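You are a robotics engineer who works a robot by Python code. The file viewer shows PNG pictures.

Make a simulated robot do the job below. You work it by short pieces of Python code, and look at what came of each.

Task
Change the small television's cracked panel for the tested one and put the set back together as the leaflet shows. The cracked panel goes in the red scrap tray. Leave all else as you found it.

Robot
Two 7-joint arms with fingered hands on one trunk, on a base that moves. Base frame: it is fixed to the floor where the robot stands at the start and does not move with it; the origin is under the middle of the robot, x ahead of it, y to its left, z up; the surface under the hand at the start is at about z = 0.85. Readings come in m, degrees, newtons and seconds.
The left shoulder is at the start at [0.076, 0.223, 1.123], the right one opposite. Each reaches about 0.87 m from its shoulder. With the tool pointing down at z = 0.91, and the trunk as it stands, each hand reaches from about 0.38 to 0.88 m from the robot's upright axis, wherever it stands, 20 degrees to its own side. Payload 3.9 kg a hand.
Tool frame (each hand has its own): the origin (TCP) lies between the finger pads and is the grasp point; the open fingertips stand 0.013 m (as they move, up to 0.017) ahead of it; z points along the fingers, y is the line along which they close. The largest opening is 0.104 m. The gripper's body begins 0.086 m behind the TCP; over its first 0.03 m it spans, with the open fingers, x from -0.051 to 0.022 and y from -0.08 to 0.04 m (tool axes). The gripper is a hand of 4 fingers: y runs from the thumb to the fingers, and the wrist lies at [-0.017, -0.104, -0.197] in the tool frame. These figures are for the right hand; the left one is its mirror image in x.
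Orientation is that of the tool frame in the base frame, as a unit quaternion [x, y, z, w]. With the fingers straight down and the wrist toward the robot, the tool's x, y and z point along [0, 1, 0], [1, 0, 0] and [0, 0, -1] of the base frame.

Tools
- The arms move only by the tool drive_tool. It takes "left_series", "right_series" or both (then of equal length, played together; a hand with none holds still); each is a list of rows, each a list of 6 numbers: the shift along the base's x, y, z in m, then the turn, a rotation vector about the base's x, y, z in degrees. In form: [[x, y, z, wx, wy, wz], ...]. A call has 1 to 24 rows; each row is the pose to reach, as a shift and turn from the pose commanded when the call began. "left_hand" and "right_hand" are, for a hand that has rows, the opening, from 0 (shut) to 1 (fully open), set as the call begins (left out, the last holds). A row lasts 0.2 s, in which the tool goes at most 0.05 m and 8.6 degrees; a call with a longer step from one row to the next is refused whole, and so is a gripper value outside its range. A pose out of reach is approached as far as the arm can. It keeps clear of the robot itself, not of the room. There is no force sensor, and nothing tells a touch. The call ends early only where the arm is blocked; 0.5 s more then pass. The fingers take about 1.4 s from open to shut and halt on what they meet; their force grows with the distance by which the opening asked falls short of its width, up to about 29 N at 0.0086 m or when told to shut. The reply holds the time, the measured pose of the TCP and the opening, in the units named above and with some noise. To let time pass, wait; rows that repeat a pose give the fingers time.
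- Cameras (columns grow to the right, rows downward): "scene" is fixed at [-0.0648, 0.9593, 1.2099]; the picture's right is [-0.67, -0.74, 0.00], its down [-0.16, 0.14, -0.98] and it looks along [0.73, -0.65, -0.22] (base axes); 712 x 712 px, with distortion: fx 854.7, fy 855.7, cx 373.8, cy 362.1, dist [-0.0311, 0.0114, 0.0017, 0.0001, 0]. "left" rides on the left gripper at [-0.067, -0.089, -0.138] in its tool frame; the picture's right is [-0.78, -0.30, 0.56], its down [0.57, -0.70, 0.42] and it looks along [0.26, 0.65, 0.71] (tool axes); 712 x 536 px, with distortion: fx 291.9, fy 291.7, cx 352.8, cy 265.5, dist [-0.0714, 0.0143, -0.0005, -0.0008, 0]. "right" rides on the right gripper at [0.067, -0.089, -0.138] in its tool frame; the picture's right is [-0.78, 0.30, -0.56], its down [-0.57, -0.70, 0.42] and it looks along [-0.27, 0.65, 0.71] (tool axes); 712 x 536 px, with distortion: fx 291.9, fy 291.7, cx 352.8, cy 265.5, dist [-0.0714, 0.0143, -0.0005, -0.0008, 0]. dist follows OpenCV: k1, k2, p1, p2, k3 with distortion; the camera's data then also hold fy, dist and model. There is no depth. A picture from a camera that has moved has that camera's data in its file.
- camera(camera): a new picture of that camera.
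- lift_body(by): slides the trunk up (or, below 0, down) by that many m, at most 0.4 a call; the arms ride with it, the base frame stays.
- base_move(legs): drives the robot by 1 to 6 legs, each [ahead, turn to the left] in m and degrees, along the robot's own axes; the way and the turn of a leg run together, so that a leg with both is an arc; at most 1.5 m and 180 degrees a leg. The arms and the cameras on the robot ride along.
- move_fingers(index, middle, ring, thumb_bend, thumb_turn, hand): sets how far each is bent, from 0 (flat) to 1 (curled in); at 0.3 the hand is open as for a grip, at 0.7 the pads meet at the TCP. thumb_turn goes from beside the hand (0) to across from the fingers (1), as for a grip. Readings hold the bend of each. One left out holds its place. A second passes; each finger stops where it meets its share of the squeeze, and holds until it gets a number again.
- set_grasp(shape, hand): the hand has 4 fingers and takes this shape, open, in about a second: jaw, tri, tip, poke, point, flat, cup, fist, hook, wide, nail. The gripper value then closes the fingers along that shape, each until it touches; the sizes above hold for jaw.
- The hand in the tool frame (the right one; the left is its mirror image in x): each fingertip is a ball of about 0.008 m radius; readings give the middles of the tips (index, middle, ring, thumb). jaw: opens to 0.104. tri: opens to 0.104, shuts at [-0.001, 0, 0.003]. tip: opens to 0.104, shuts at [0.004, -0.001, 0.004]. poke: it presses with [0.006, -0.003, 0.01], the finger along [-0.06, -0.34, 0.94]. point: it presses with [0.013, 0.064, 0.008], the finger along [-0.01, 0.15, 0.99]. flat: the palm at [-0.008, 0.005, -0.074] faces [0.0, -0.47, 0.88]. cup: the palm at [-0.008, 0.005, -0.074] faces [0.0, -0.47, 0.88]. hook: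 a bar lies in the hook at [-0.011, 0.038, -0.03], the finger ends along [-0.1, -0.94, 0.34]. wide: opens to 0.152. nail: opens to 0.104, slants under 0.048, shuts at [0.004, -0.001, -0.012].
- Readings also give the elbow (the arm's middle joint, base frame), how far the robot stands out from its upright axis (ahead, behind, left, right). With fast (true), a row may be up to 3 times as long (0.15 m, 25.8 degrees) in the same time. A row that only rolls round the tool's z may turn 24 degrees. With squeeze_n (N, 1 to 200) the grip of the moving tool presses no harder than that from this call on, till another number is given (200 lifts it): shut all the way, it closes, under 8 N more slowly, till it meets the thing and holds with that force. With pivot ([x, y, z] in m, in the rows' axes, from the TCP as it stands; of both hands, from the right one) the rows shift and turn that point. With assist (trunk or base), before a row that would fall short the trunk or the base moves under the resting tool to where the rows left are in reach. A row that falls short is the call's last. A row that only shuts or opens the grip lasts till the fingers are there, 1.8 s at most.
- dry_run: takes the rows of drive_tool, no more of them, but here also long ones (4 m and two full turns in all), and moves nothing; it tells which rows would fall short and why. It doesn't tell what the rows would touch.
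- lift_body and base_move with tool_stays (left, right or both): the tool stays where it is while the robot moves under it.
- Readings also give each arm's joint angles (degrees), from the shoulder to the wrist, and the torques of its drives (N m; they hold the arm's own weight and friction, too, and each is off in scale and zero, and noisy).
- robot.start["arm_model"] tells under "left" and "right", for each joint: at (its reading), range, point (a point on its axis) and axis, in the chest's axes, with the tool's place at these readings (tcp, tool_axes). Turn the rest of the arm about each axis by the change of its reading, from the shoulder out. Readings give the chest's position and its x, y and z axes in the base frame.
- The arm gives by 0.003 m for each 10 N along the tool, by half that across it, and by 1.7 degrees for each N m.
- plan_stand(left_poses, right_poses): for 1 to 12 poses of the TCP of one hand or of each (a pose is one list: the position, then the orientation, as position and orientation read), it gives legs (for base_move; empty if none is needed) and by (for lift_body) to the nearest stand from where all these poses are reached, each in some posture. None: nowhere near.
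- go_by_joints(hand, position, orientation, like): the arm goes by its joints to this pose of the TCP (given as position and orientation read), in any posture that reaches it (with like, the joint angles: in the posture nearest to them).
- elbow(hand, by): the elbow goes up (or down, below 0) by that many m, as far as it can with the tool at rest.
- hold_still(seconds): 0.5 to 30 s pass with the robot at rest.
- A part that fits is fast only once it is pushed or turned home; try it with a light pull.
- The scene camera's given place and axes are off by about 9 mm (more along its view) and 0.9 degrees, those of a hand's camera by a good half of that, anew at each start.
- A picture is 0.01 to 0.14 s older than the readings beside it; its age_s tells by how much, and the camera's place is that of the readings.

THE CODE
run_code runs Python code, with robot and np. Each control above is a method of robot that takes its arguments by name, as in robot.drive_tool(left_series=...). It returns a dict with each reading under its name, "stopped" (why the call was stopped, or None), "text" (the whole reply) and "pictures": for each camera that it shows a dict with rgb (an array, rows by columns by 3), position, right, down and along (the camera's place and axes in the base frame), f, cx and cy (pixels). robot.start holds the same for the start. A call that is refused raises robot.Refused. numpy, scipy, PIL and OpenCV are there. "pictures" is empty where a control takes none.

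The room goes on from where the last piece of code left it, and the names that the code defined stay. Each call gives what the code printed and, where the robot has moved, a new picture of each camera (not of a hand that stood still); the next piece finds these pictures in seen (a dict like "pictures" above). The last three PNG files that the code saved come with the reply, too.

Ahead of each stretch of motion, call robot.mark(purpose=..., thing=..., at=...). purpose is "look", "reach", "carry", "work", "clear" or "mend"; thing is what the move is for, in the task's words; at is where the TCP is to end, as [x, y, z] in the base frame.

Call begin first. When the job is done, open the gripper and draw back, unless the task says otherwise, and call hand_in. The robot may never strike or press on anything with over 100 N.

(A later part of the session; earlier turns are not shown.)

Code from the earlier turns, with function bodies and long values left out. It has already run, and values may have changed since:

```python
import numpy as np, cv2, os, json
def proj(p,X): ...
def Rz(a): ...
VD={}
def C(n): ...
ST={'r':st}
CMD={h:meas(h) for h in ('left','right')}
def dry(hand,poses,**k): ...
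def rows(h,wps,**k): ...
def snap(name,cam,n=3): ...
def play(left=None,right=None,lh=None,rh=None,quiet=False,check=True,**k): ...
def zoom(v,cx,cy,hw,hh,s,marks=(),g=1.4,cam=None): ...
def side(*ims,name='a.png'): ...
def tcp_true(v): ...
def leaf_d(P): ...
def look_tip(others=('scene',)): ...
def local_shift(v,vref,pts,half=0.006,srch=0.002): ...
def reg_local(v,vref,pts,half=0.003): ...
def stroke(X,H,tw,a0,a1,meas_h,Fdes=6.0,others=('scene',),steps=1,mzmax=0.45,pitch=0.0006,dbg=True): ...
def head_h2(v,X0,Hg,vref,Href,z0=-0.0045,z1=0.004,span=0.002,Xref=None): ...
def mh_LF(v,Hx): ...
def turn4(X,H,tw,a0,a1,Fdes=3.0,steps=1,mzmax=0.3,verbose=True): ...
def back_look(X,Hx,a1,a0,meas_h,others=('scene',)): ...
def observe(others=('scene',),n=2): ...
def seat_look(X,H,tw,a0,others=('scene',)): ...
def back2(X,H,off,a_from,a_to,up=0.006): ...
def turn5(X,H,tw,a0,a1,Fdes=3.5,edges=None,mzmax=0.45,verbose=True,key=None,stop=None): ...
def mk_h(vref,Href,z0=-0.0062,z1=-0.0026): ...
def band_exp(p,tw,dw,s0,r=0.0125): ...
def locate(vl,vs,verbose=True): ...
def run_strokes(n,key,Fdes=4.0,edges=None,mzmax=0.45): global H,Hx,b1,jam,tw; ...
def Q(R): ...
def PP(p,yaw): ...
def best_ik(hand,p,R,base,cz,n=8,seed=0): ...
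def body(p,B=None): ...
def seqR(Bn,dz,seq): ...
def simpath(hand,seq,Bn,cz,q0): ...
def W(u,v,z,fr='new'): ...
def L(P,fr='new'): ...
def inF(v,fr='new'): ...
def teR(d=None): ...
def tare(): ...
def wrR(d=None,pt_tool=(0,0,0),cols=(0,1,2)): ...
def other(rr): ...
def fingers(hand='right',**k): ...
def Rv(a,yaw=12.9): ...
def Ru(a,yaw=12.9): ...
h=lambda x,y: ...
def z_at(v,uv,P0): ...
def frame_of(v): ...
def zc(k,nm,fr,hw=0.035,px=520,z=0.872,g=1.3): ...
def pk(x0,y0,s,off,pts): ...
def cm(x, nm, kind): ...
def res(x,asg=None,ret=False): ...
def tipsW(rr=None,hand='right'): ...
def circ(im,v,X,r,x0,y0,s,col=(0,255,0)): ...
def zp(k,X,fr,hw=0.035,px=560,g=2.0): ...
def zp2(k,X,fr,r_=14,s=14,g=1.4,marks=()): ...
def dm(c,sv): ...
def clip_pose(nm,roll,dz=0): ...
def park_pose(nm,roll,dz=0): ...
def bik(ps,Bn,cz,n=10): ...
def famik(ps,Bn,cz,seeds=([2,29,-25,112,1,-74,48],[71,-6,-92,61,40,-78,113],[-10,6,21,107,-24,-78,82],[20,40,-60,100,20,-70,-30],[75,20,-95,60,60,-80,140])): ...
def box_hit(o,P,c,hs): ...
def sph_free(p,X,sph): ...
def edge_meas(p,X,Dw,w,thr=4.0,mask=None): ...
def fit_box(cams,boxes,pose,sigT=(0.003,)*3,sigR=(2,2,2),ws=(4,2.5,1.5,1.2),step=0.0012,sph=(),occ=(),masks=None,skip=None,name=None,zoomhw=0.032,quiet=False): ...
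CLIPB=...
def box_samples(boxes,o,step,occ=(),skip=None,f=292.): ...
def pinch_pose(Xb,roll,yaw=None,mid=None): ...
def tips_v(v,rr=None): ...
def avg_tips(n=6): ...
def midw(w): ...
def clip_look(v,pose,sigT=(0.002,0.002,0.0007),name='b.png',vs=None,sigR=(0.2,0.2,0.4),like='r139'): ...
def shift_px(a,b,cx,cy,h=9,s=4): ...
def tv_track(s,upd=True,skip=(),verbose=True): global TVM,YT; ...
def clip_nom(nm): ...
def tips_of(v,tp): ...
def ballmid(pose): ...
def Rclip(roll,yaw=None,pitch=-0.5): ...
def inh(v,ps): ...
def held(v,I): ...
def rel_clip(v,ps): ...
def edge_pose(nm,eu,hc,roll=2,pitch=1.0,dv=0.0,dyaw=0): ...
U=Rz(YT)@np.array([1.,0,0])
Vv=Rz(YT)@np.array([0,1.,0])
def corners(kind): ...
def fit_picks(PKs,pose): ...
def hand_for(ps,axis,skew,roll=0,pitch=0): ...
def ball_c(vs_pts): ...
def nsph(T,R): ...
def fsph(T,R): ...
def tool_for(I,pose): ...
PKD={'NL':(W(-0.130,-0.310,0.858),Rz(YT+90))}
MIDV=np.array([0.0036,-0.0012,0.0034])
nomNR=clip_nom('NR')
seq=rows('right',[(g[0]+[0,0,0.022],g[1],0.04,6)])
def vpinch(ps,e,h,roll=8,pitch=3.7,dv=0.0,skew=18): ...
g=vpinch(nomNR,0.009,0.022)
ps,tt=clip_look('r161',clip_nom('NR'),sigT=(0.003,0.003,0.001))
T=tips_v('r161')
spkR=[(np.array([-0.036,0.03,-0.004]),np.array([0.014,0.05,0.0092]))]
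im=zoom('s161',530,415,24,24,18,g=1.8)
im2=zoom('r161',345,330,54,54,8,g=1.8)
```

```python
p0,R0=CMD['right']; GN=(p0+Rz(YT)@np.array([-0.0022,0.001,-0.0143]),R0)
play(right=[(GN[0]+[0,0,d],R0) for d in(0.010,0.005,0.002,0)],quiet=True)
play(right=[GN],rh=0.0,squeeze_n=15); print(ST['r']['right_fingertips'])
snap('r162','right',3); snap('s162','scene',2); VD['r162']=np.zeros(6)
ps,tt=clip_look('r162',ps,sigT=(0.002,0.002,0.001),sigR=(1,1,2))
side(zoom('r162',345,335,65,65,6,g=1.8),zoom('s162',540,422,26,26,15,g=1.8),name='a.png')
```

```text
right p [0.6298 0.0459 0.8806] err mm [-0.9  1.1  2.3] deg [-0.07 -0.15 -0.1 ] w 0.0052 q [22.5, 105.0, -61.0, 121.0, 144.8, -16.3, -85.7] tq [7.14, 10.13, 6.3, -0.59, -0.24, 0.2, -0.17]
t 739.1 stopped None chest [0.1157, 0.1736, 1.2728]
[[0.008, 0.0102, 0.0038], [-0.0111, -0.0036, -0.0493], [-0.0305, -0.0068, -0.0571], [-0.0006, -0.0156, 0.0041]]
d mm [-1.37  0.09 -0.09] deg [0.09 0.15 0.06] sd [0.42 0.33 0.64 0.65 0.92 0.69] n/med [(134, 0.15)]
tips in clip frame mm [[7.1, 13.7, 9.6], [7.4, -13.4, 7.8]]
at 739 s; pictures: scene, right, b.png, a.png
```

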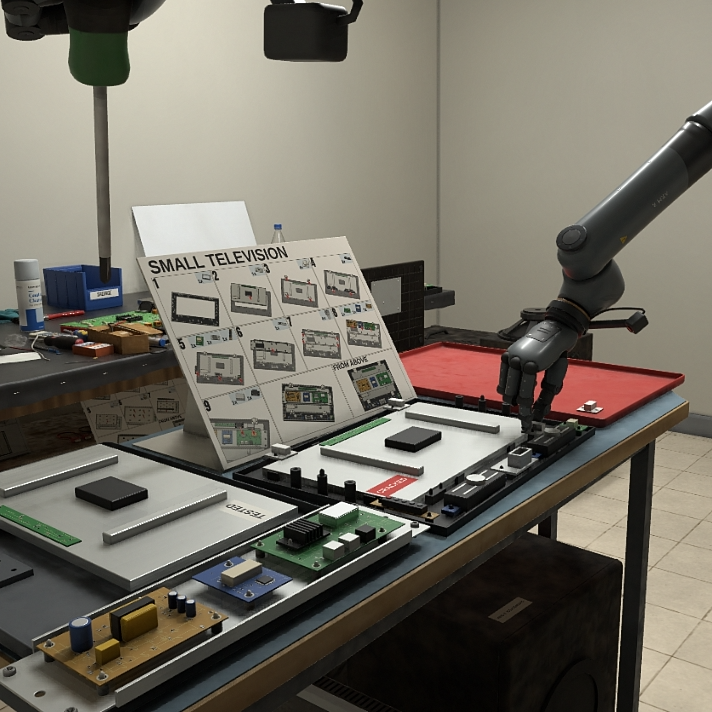

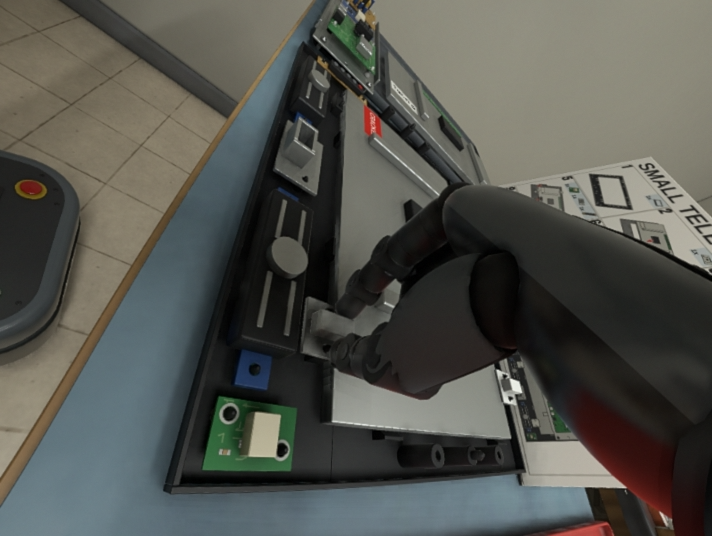

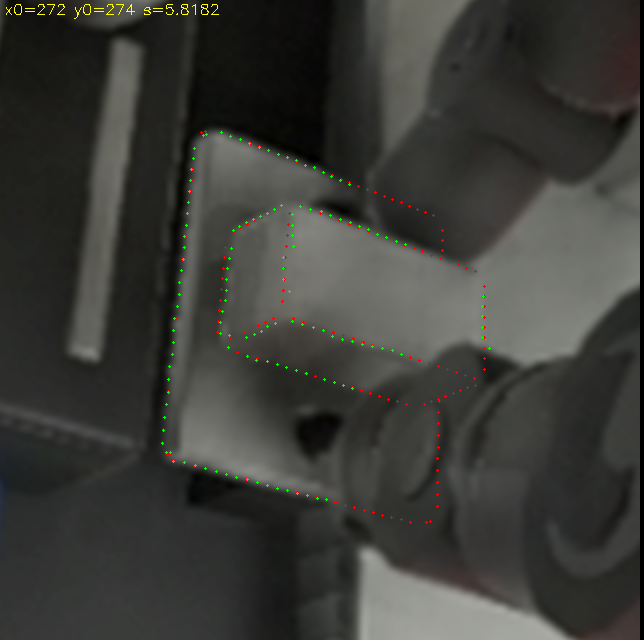

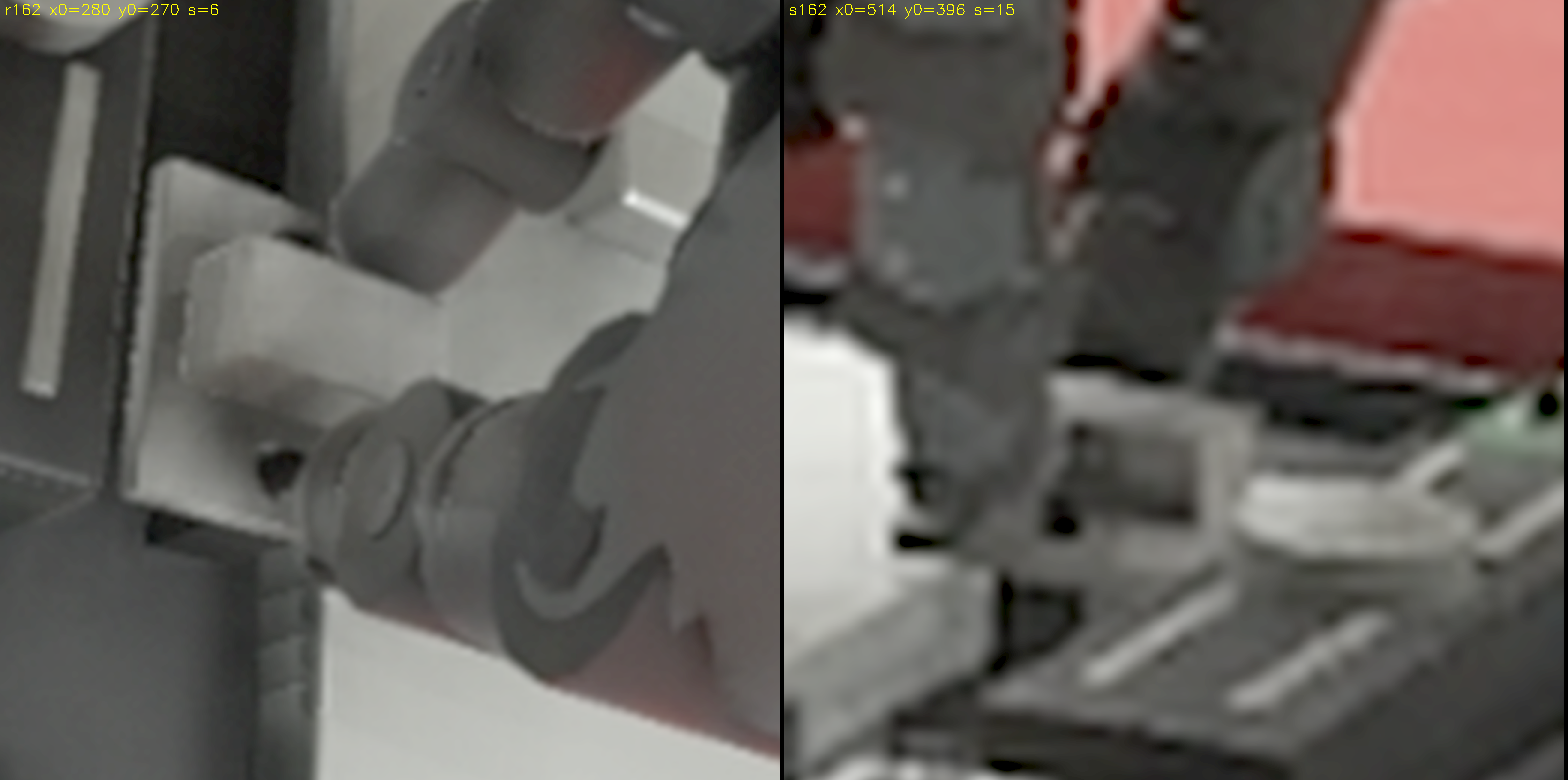

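```python
mid=GN[0]+GN[1]@MIDV+Rz(YT)@np.array([0.0019,0.0,0.0001]); R1=Ru(-3.2,YT)@GN[1]; GN2=(mid-R1@MIDV,R1)
play(right=[GN,GN2,GN2],rh=0.15,quiet=True)
play(right=[GN2],rh=0.0,squeeze_n=20); print(ST['r']['right_fingertips'])
snap('r163','right',3); snap('s163','scene',2); VD['r163']=np.zeros(6)
ps,tt=clip_look('r163',clip_nom('NR'),sigT=(0.002,0.002,0.001),sigR=(1,1,2))
side(zoom('r163',345,335,65,65,6,g=1.8),zoom('s163',540,422,26,26,15,g=1.8),name='a.png')
```

```text
right p [0.6315 0.0471 0.8802] err mm [-1.   1.6  1.8] deg [-0.09  0.01  0.03] w 0.0066 q [26.2, 105.3, -65.7, 124.7, 126.7, -13.3, -68.9] tq [6.88, 11.08, 6.51, -1.32, -0.51, 0.29, -0.11]
t 741.0 stopped None chest [0.1162, 0.1742, 1.2728]
[[0.0079, 0.0109, 0.0046], [-0.0103, -0.0051, -0.0457], [-0.0299, -0.0066, -0.054], [-0.0006, -0.0171, 0.0035]]
d mm [0.07 1.05 0.81] deg [-0.15  0.   -0.1 ] sd [0.43 0.32 0.67 0.62 0.88 0.7 ] n/med [(143, 0.16)]
tips in clip frame mm [[9.5, 14.9, 7.8], [8.9, -14.4, 8.5]]
at 741 s; pictures: scene, right, b.png, a.png
```

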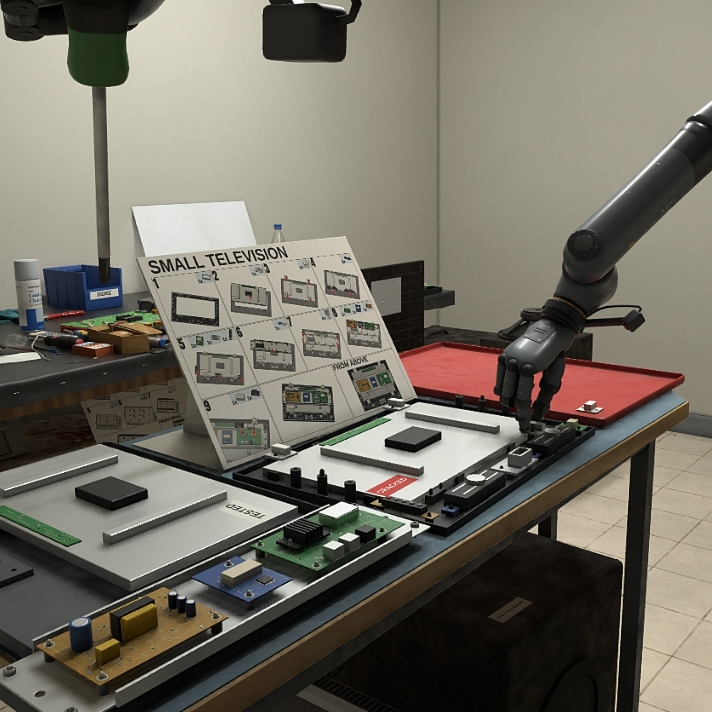

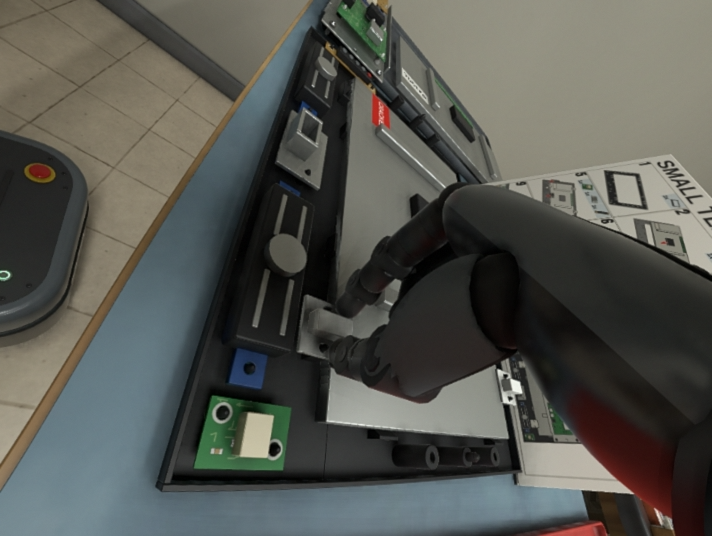

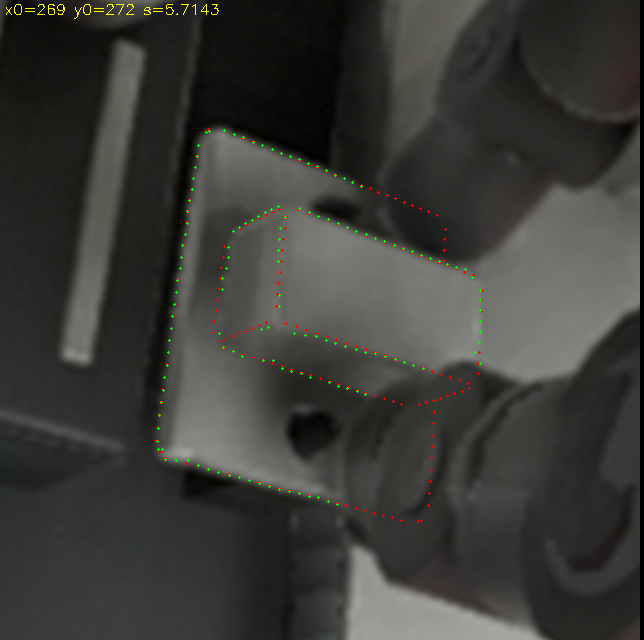

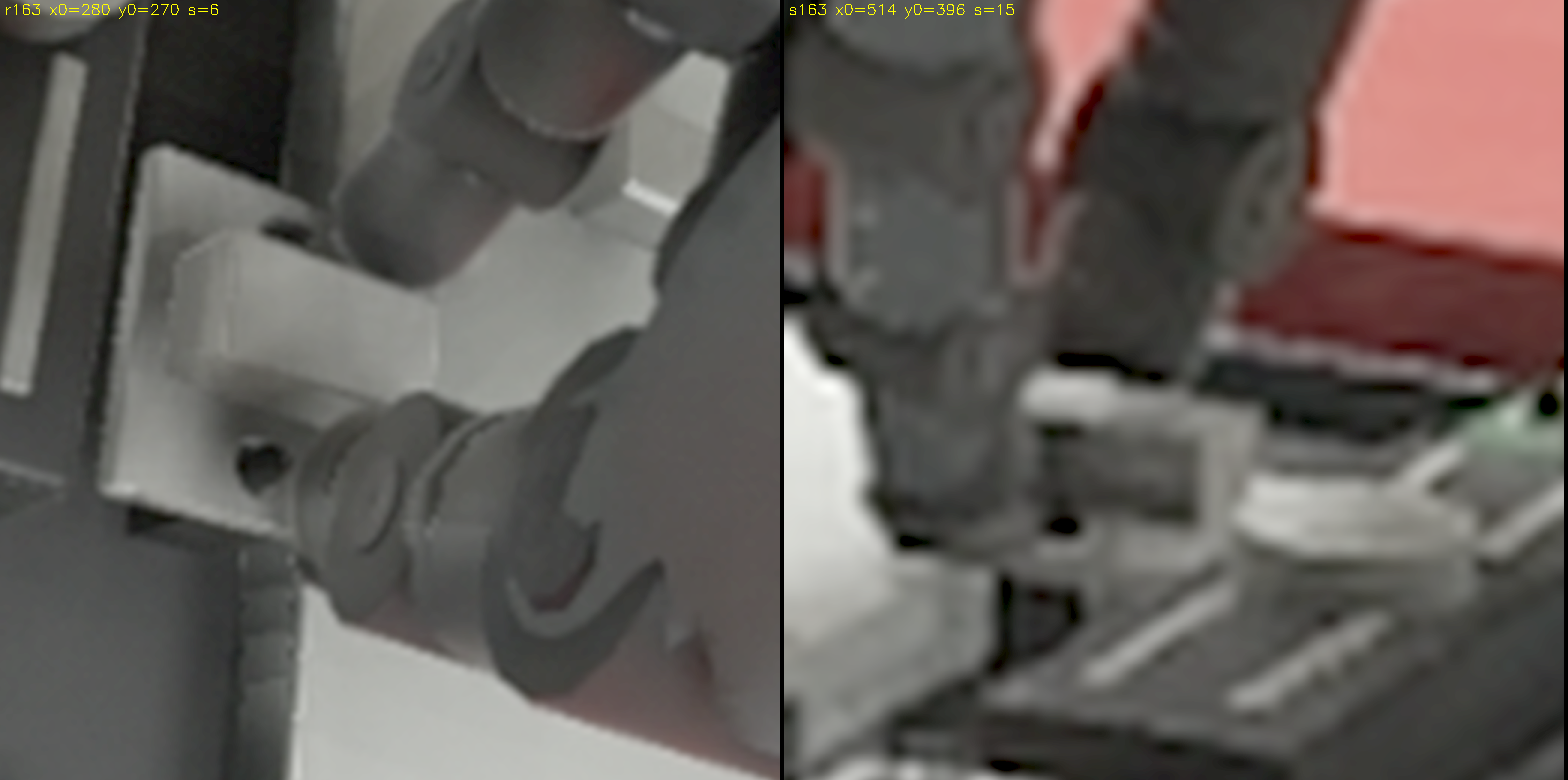

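```python
def tipd():
    t=np.array(ST['r']['right_fingertips']); return round(float(np.linalg.norm(t[0]-t[3]))*1e3,1)
play(right=[(GN2[0]+[0,0,0.0018],R1)]*3); print(ST['r']['right_fingertips'],tipd())
snap('r164','right',3); snap('s164','scene',2); VD['r164']=np.zeros(6)
ps,tt=clip_look('r164',clip_nom('NR'),sigT=(0.002,0.002,0.001),sigR=(1,1,2))
side(zoom('r164',345,335,65,65,6,g=1.8),zoom('s164',540,422,26,26,15,g=1.8),name='a.png')
```

```text
right p [0.6323 0.0448 0.8802] err mm [-0.2 -0.7  0. ] deg [-0.08  0.13 -0.08] w 0.0061 q [26.1, 105.3, -65.6, 124.6, 127.0, -13.4, -69.1] tq [8.48, 11.7, 8.12, -1.75, -0.69, 0.67, -0.15]
t 741.8 stopped None chest [0.1165, 0.1724, 1.2729]
[[0.0077, 0.0123, 0.0052], [-0.0107, -0.0023, -0.0536], [-0.0297, -0.0071, -0.0615], [0.0001, -0.016, 0.0027]] 29.4
d mm [0.05 1.04 0.92] deg [-0.18 -0.11  0.09] sd [0.46 0.36 0.76 0.64 0.9  0.66] n/med [(139, 0.16)]
tips in clip frame mm [[10.1, 15.6, 7.0], [8.2, -13.7, 9.0]]
at 742 s; pictures: scene, b.png, a.png
```

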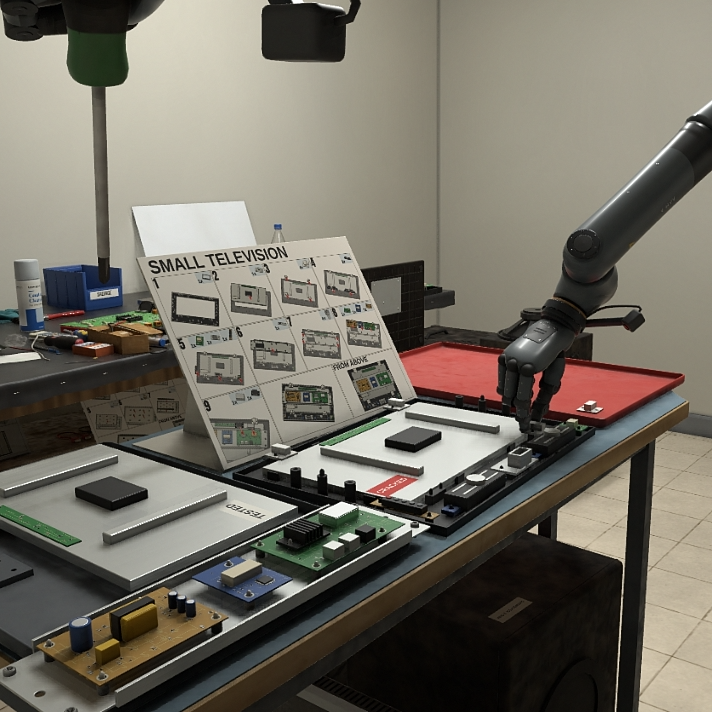

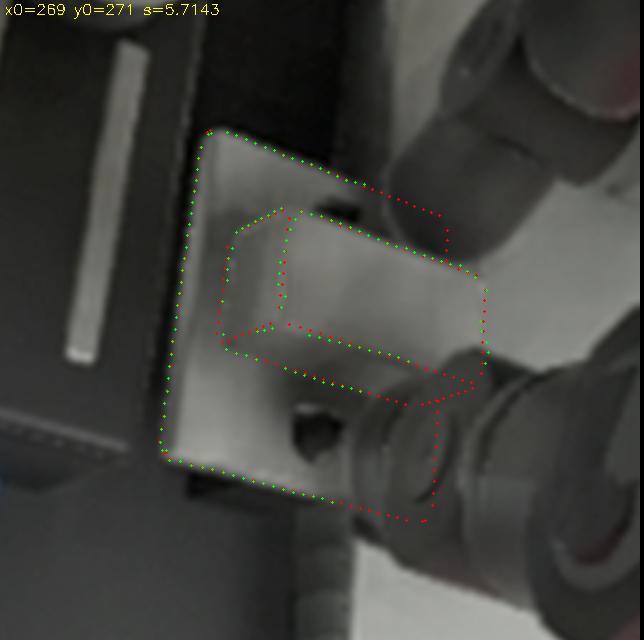

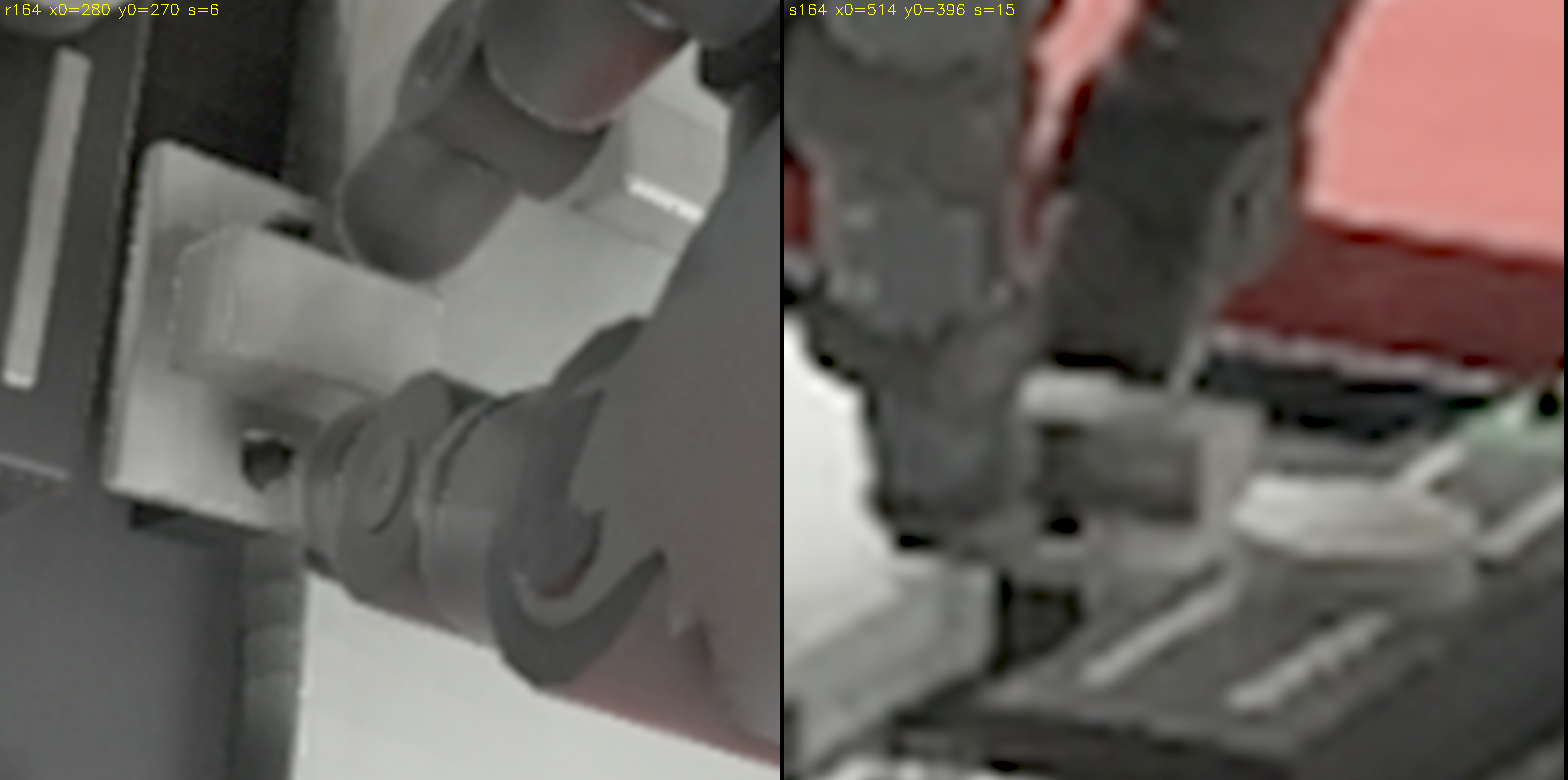

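```python
robot.mark(purpose='work',thing='near-right white clip',at=[float(x) for x in GN2[0]+[0,0,0.02]])
play(right=[(GN2[0]+[0,0,0.0033],R1)]); print(ST['r']['right_fingertips'],tipd())
snap('r165','right',2); snap('s165','scene',2); VD['r165']=np.zeros(6)
ps,tt=clip_look('r165',clip_nom('NR'),sigT=(0.002,0.002,0.001),sigR=(1,1,2))
side(zoom('r165',345,335,65,65,6,g=1.8),zoom('s165',540,422,26,26,15,g=1.8),name='a.png')
```

```text
right p [0.6312 0.0454 0.8819] err mm [-1.3 -0.1  0.2] deg [-0.09  0.01  0.03] w 0.007 q [26.1, 105.7, -65.4, 124.8, 127.3, -13.5, -69.3] tq [9.15, 12.25, 7.44, -1.6, -0.69, 0.73, -0.13]
t 742.5 stopped None chest [0.1163, 0.1724, 1.2729]
[[0.0074, 0.0082, 0.0025], [-0.0105, -0.003, -0.0575], [-0.03, -0.0056, -0.064], [-0.0032, -0.0121, 0.0023]] 22.9
d mm [-0.35 -0.69  1.19] deg [-1.35  0.62  3.7 ] sd [0.51 0.37 0.87 0.9  1.56 0.75] n/med [(133, 0.15)]
tips in clip frame mm [[9.1, 11.0, 10.2], [11.4, -11.8, 10.3]]
at 742 s; pictures: scene, b.png, a.png
```

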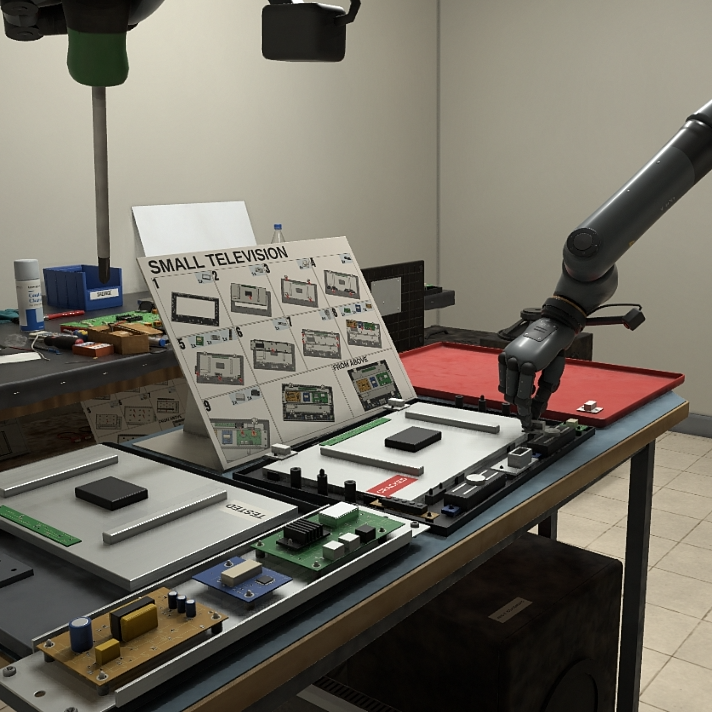

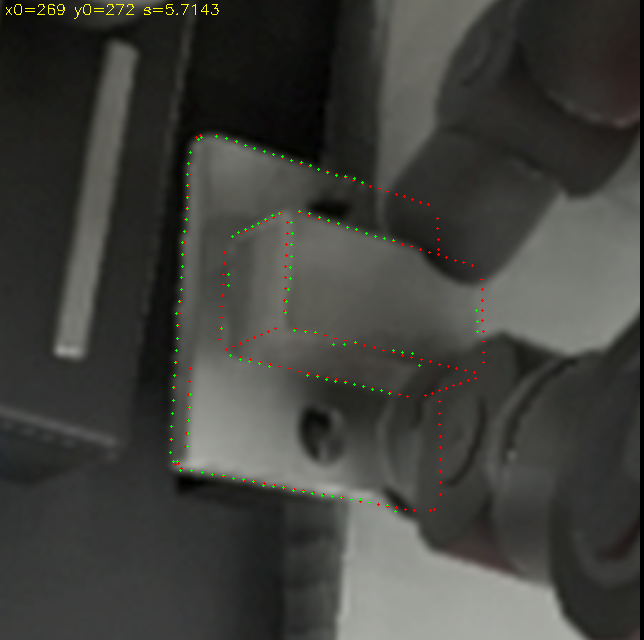

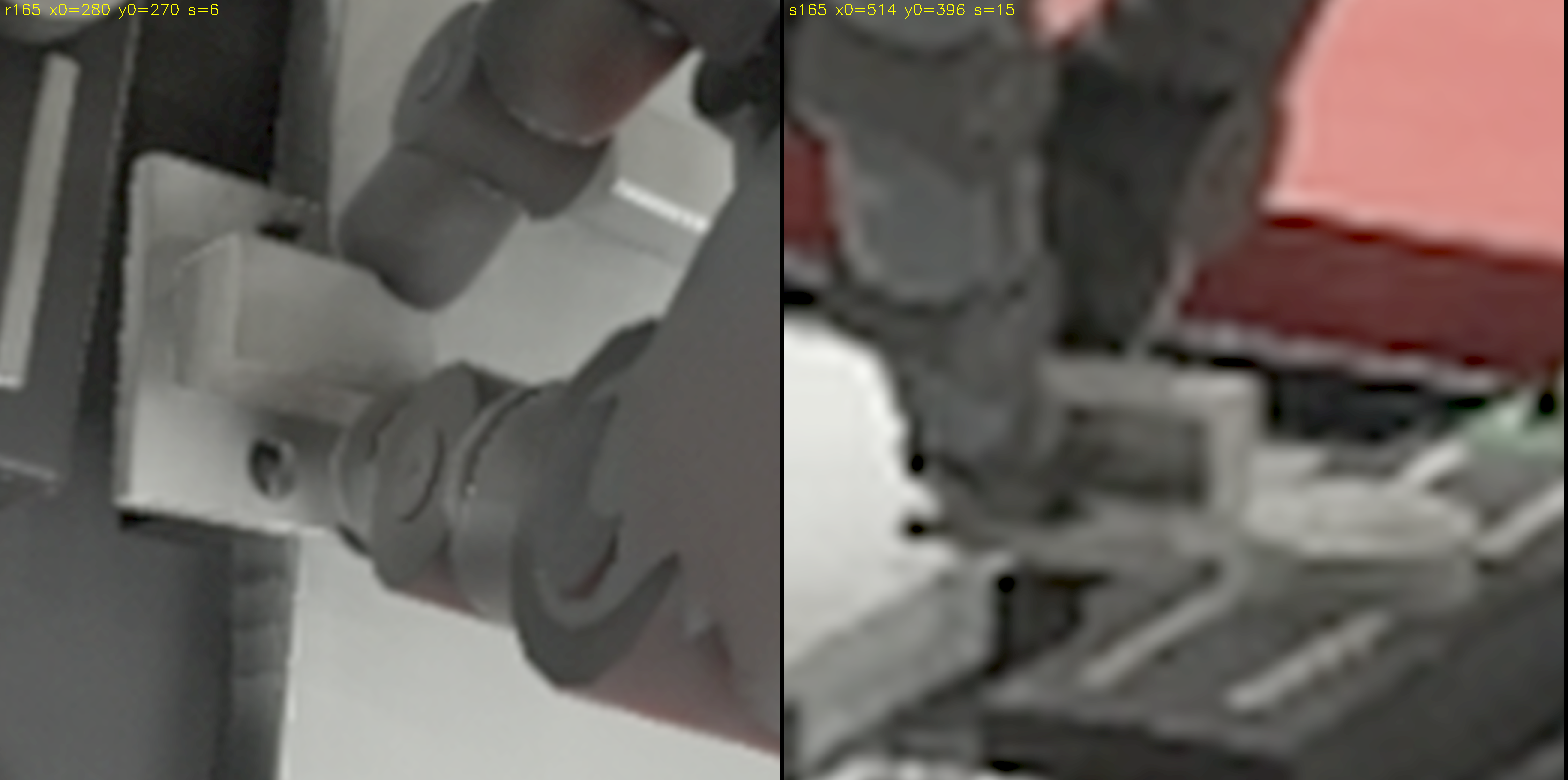

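```python
I0=inh('r165',ps)
play(right=[(GN2[0]+[0,0,0.0048],R1),(GN2[0]+[0,0,0.0063],R1)],squeeze_n=5); print(ST['r']['right_fingertips'],tipd())
snap('r166','right',1); VD['r166']=np.zeros(6)
ps,tt=clip_look('r166',held('r166',I0),sigT=(0.001,0.001,0.001),sigR=(3,3,3),name=None); I1=inh('r166',ps)
other(robot.hold_still(seconds=0.8)); print(ST['r']['right_fingertips'],tipd())
snap('r167','right',2); snap('s167','scene',2); VD['r167']=np.zeros(6)
ps,tt=clip_look('r167',held('r167',I1),sigT=(0.001,0.001,0.001),sigR=(3,3,3))
side(zoom('r166',345,335,50,50,6,g=1.8),zoom('r167',345,335,50,50,6,g=1.8),zoom('s167',540,422,25,25,12,g=1.8),name='a.png')
```

```text
right p [0.6333 0.0451 0.8852] err mm [ 0.8 -0.4  0.5] deg [-0.09  0.01  0.03] w 0.0066 q [26.2, 106.2, -65.1, 125.0, 127.9, -13.8, -69.6] tq [8.47, 11.67, 7.06, -1.27, -0.54, 0.23, -0.03]
t 743.3 stopped None chest [0.117, 0.1722, 1.2729]
[[0.0083, 0.01, 0.0038], [-0.0103, -0.0012, -0.0567], [-0.0295, -0.0046, -0.0647], [-0.0008, -0.0126, 0.0032]] 24.4
d mm [-0.67  0.93 -0.27] deg [-1.99  1.64 -3.11] sd [0.46 0.31 0.62 0.8  1.25 0.74] n/med [(132, 0.12)]
tips in clip frame mm [[8.9, 12.3, 9.9], [10.2, -12.1, 9.2]]
[[0.0083, 0.01, 0.0038], [-0.0112, -0.0022, -0.0529], [-0.0294, -0.0056, -0.0606], [0.0009, -0.0132, 0.0021]] 24.4
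d mm [-0.42  0.51 -0.33] deg [ 0.12 -0.52 -2.68] sd [0.42 0.34 0.62 0.8  1.3  0.79] n/med [(127, 0.14)]
tips in clip frame mm [[8.9, 12.2, 10.2], [9.3, -12.2, 10.2]]
at 744 s; pictures: scene, right, b.png, a.png
```

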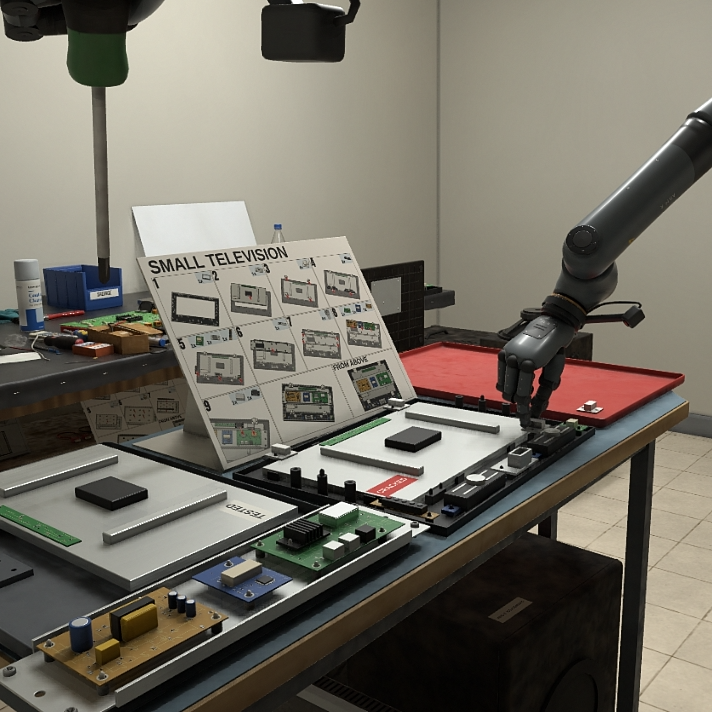

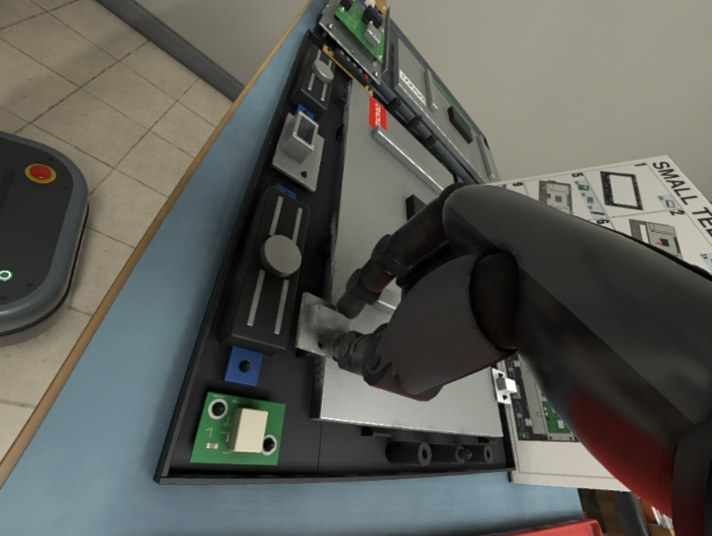

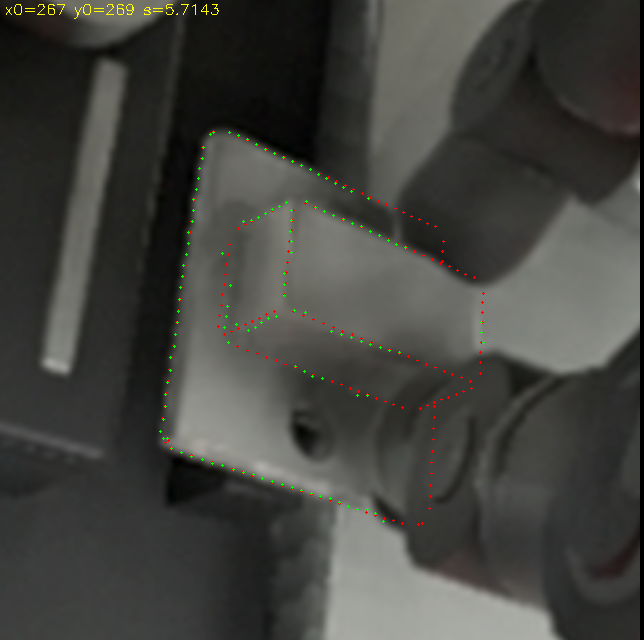

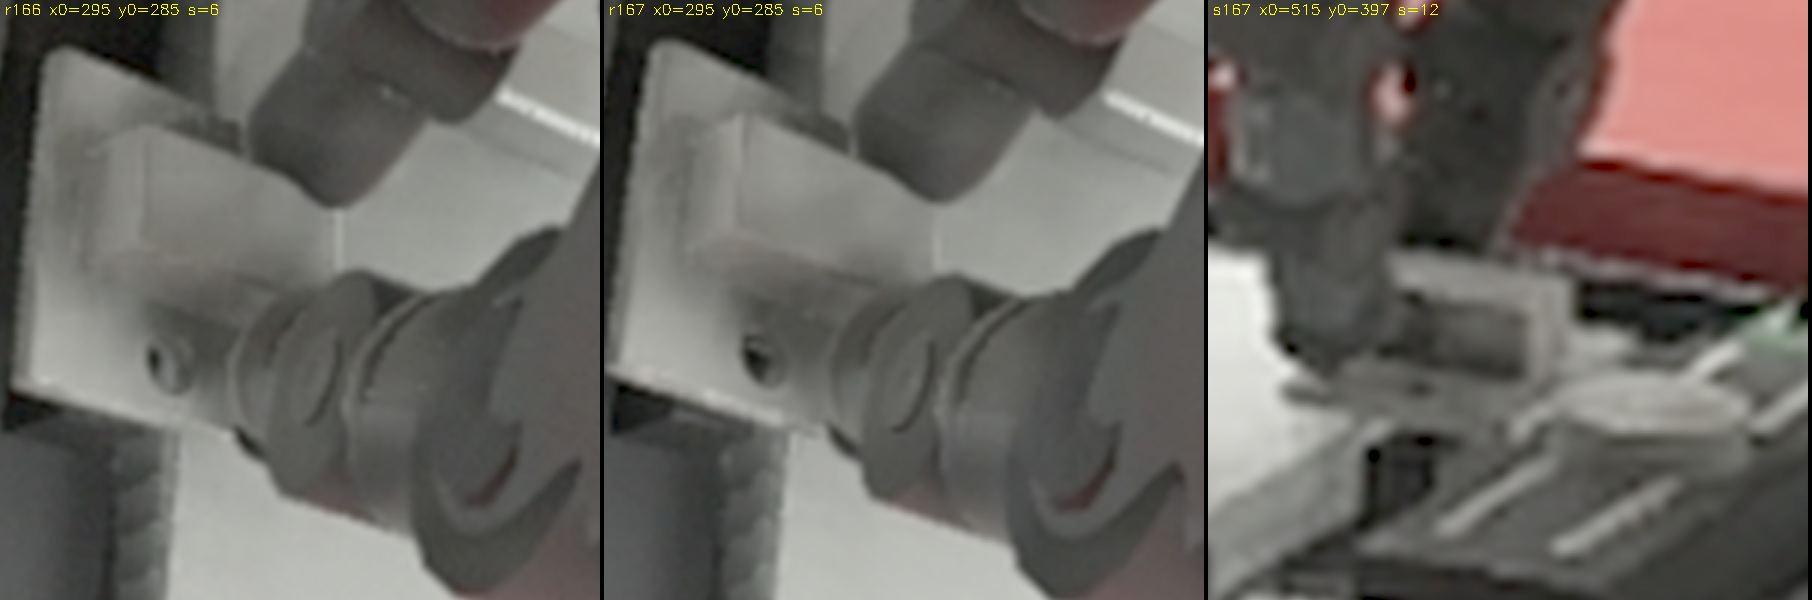

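```python
I0=inh('r167',ps); PKD['NR']=(W(-0.072,-0.300,0.8568),Rz(YT))
G=tool_for(I0,PKD['NR']); p0,R0=CMD['right']
robot.mark(purpose='carry',thing='near-right white clip',at=[float(x) for x in G[0]])
seq=rows('right',[(p0+[0,0,0.007],R0,0.004),(p0+[0,0,0.018]-0.005*Vv,R0,0.012),(G[0]+[0,0,0.030]+0.025*Vv-0.01*U,G[1],0.035),(G[0]+[0,0,0.012],G[1],0.014),(G[0]+[0,0,0.003],G[1],0.006)],rnd=0.4)
print(len(seq)); play(right=seq); print(ST['r']['right_fingertips'],tipd())
snap('r168','right',2); VD['r168']=np.zeros(6)
ps,tt=clip_look('r168',held('r168',I0),sigT=(0.001,0.001,0.001),sigR=(3,3,3)); print(L(ps[0]))
```

```text
12
right p [ 0.7149 -0.108   0.8737] err mm [ 1.3 -1.7 -0. ] deg [-0.08  0.36  0.1 ] w 0.0067 q [-11.6, 92.2, -19.5, 84.7, 149.4, -49.8, -105.3] tq [6.72, 15.71, 8.22, -1.2, 0.08, -0.03, -0.02]
t 747.5 stopped None chest [0.1167, 0.1743, 1.2708]
[[0.0083, 0.01, 0.0038], [-0.0107, -0.0032, -0.0524], [-0.0294, -0.0056, -0.0606], [-0.0013, -0.0125, 0.0036]] 24.5
d mm [ 0.69 -0.64 -1.02] deg [-2.   -0.43  2.26] sd [0.53 0.48 0.87 0.79 1.83 0.79] n/med [(136, 0.16)]
tips in clip frame mm [[8.7, 12.1, 11.6], [10.8, -12.2, 9.6]]
[-0.06942509 -0.30278527  0.85967895]
at 748 s; pictures: scene, right, b.png
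```

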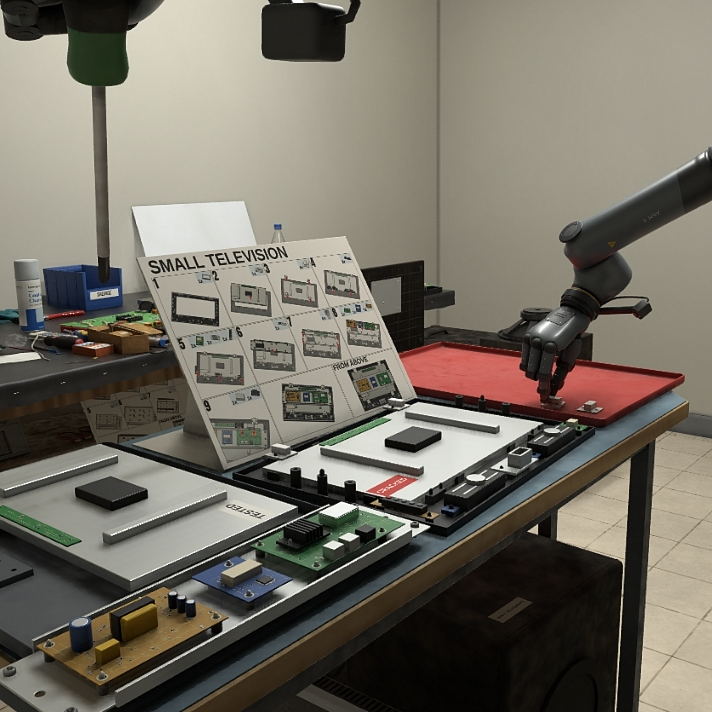

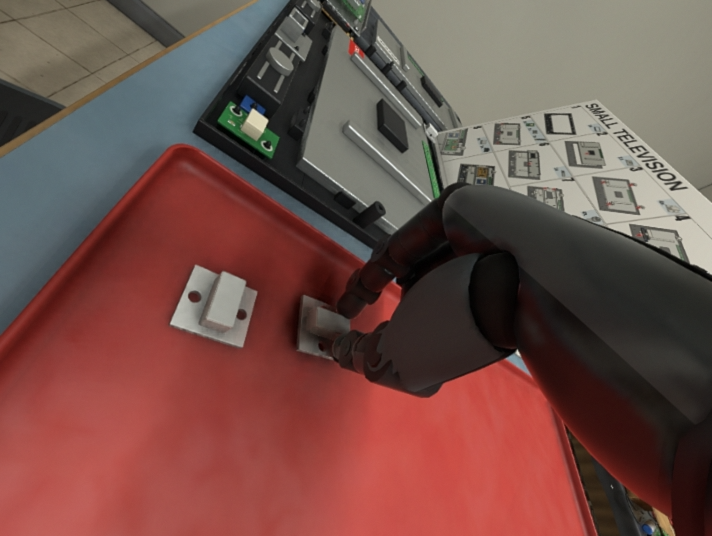

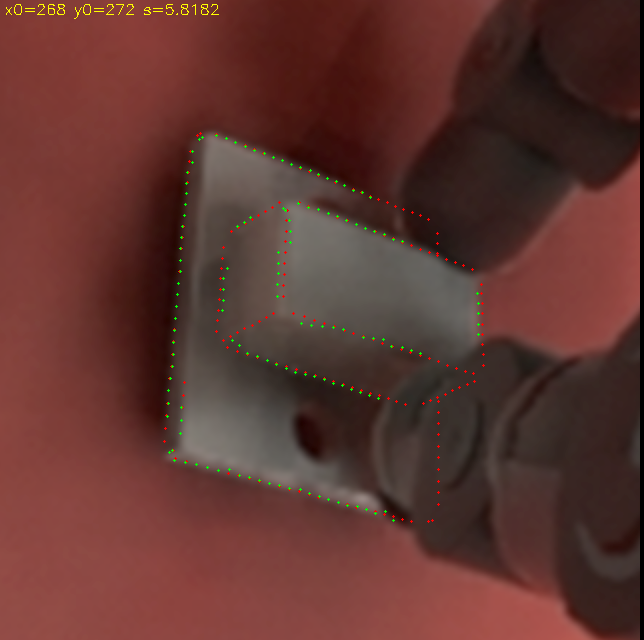

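```python
HS={'rPIP':((-0.033,0.013,-0.028),0.011),'mPIP':((-0.011,0.013,-0.021),0.011),'rMCP':((-0.037,0.026,-0.066),0.014),'iPIP':((0.012,0.048,-0.03),0.011),'iMCP':((0.012,0.026,-0.062),0.014),
 'itip':((0.008,0.016,0.004),0.009),'ttip':((0,-0.019,0.003),0.009),'palm':((-0.025,-0.02,-0.10),0.03),'wrist':((-0.017,-0.104,-0.197),0.05),'cam':((0.072,-0.097,-0.147),0.032)}
def lclear(pose,S=HS):
    p,R=pose; d={k:leaf_d(p+R@np.array(c))-r for k,(c,r) in S.items()}; k=min(d,key=d.get); return k,round(d[k]*1e3,1)
p0,R0=CMD['right']
play(right=[(p0+[0,0,-0.0022],R0),(p0+[0,0,-0.0038],R0)],quiet=True)
robot.mark(purpose='clear',thing='near-right white clip',at=[float(x) for x in p0+[0,0,0.03]])
play(right=[CMD['right']],rh=0.19,quiet=True)
play(right=[(p0+[0,0,d],R0) for d in (0.002,0.012,0.026)],quiet=True)
snap('r169','right',2); snap('s169','scene',2); VD['r169']=np.zeros(6)
PKD['NR'],tt=clip_look('r169',(W(-0.070,-0.302,0.8568),Rz(YT)),sigT=(0.003,0.003,0.001),sigR=(0.5,0.5,4),vs='s169'); print(L(PKD['NR'][0]))
g=vpinch(clip_nom('FR'),-0.009,0.022,roll=15,pitch=2.0); p0,R0=CMD['right']
seq=rows('right',[(p0+[0,0,0.022]+0.02*U+0.015*Vv,R0,0.025),(g[0]+[0,0,0.022]-0.03*U-0.01*Vv,g[1],0.04),(g[0]+[0,0,0.007],g[1],0.018),(g[0],g[1],0.005)],rnd=0.5)
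print(len(seq),min((lclear(s_)[1],lclear(s_)[0]) for s_ in seq),lclear(vpinch(clip_nom('FR'),-0.009,0.008,roll=15,pitch=2.0)),dry('right',seq))
```

```text
d mm [ 1.21  0.87 -1.55] deg [-0.09  0.02 -1.3 ] sd [0.35 0.33 0.29 0.51 0.49 1.72] n/med [(49, 0.39), (130, 0.34)]
tips in clip frame mm [[7.8, 19.6, 42.7], [5.8, -17.1, 40.6]]
[-0.06878849 -0.30113368  0.85525298]
11 (np.float64(21.7), 'rPIP') ('rPIP', np.float64(15.6)) every row is in reach
right fingertips at the last pose, as now bent (base frame): [[0.836, 0.11, 0.889], [0.84, 0.083, 0.939], [0.856, 0.077, 0.951], [0.84, 0.074, 0.888]]
at 751 s; pictures: scene, right, b.png
```

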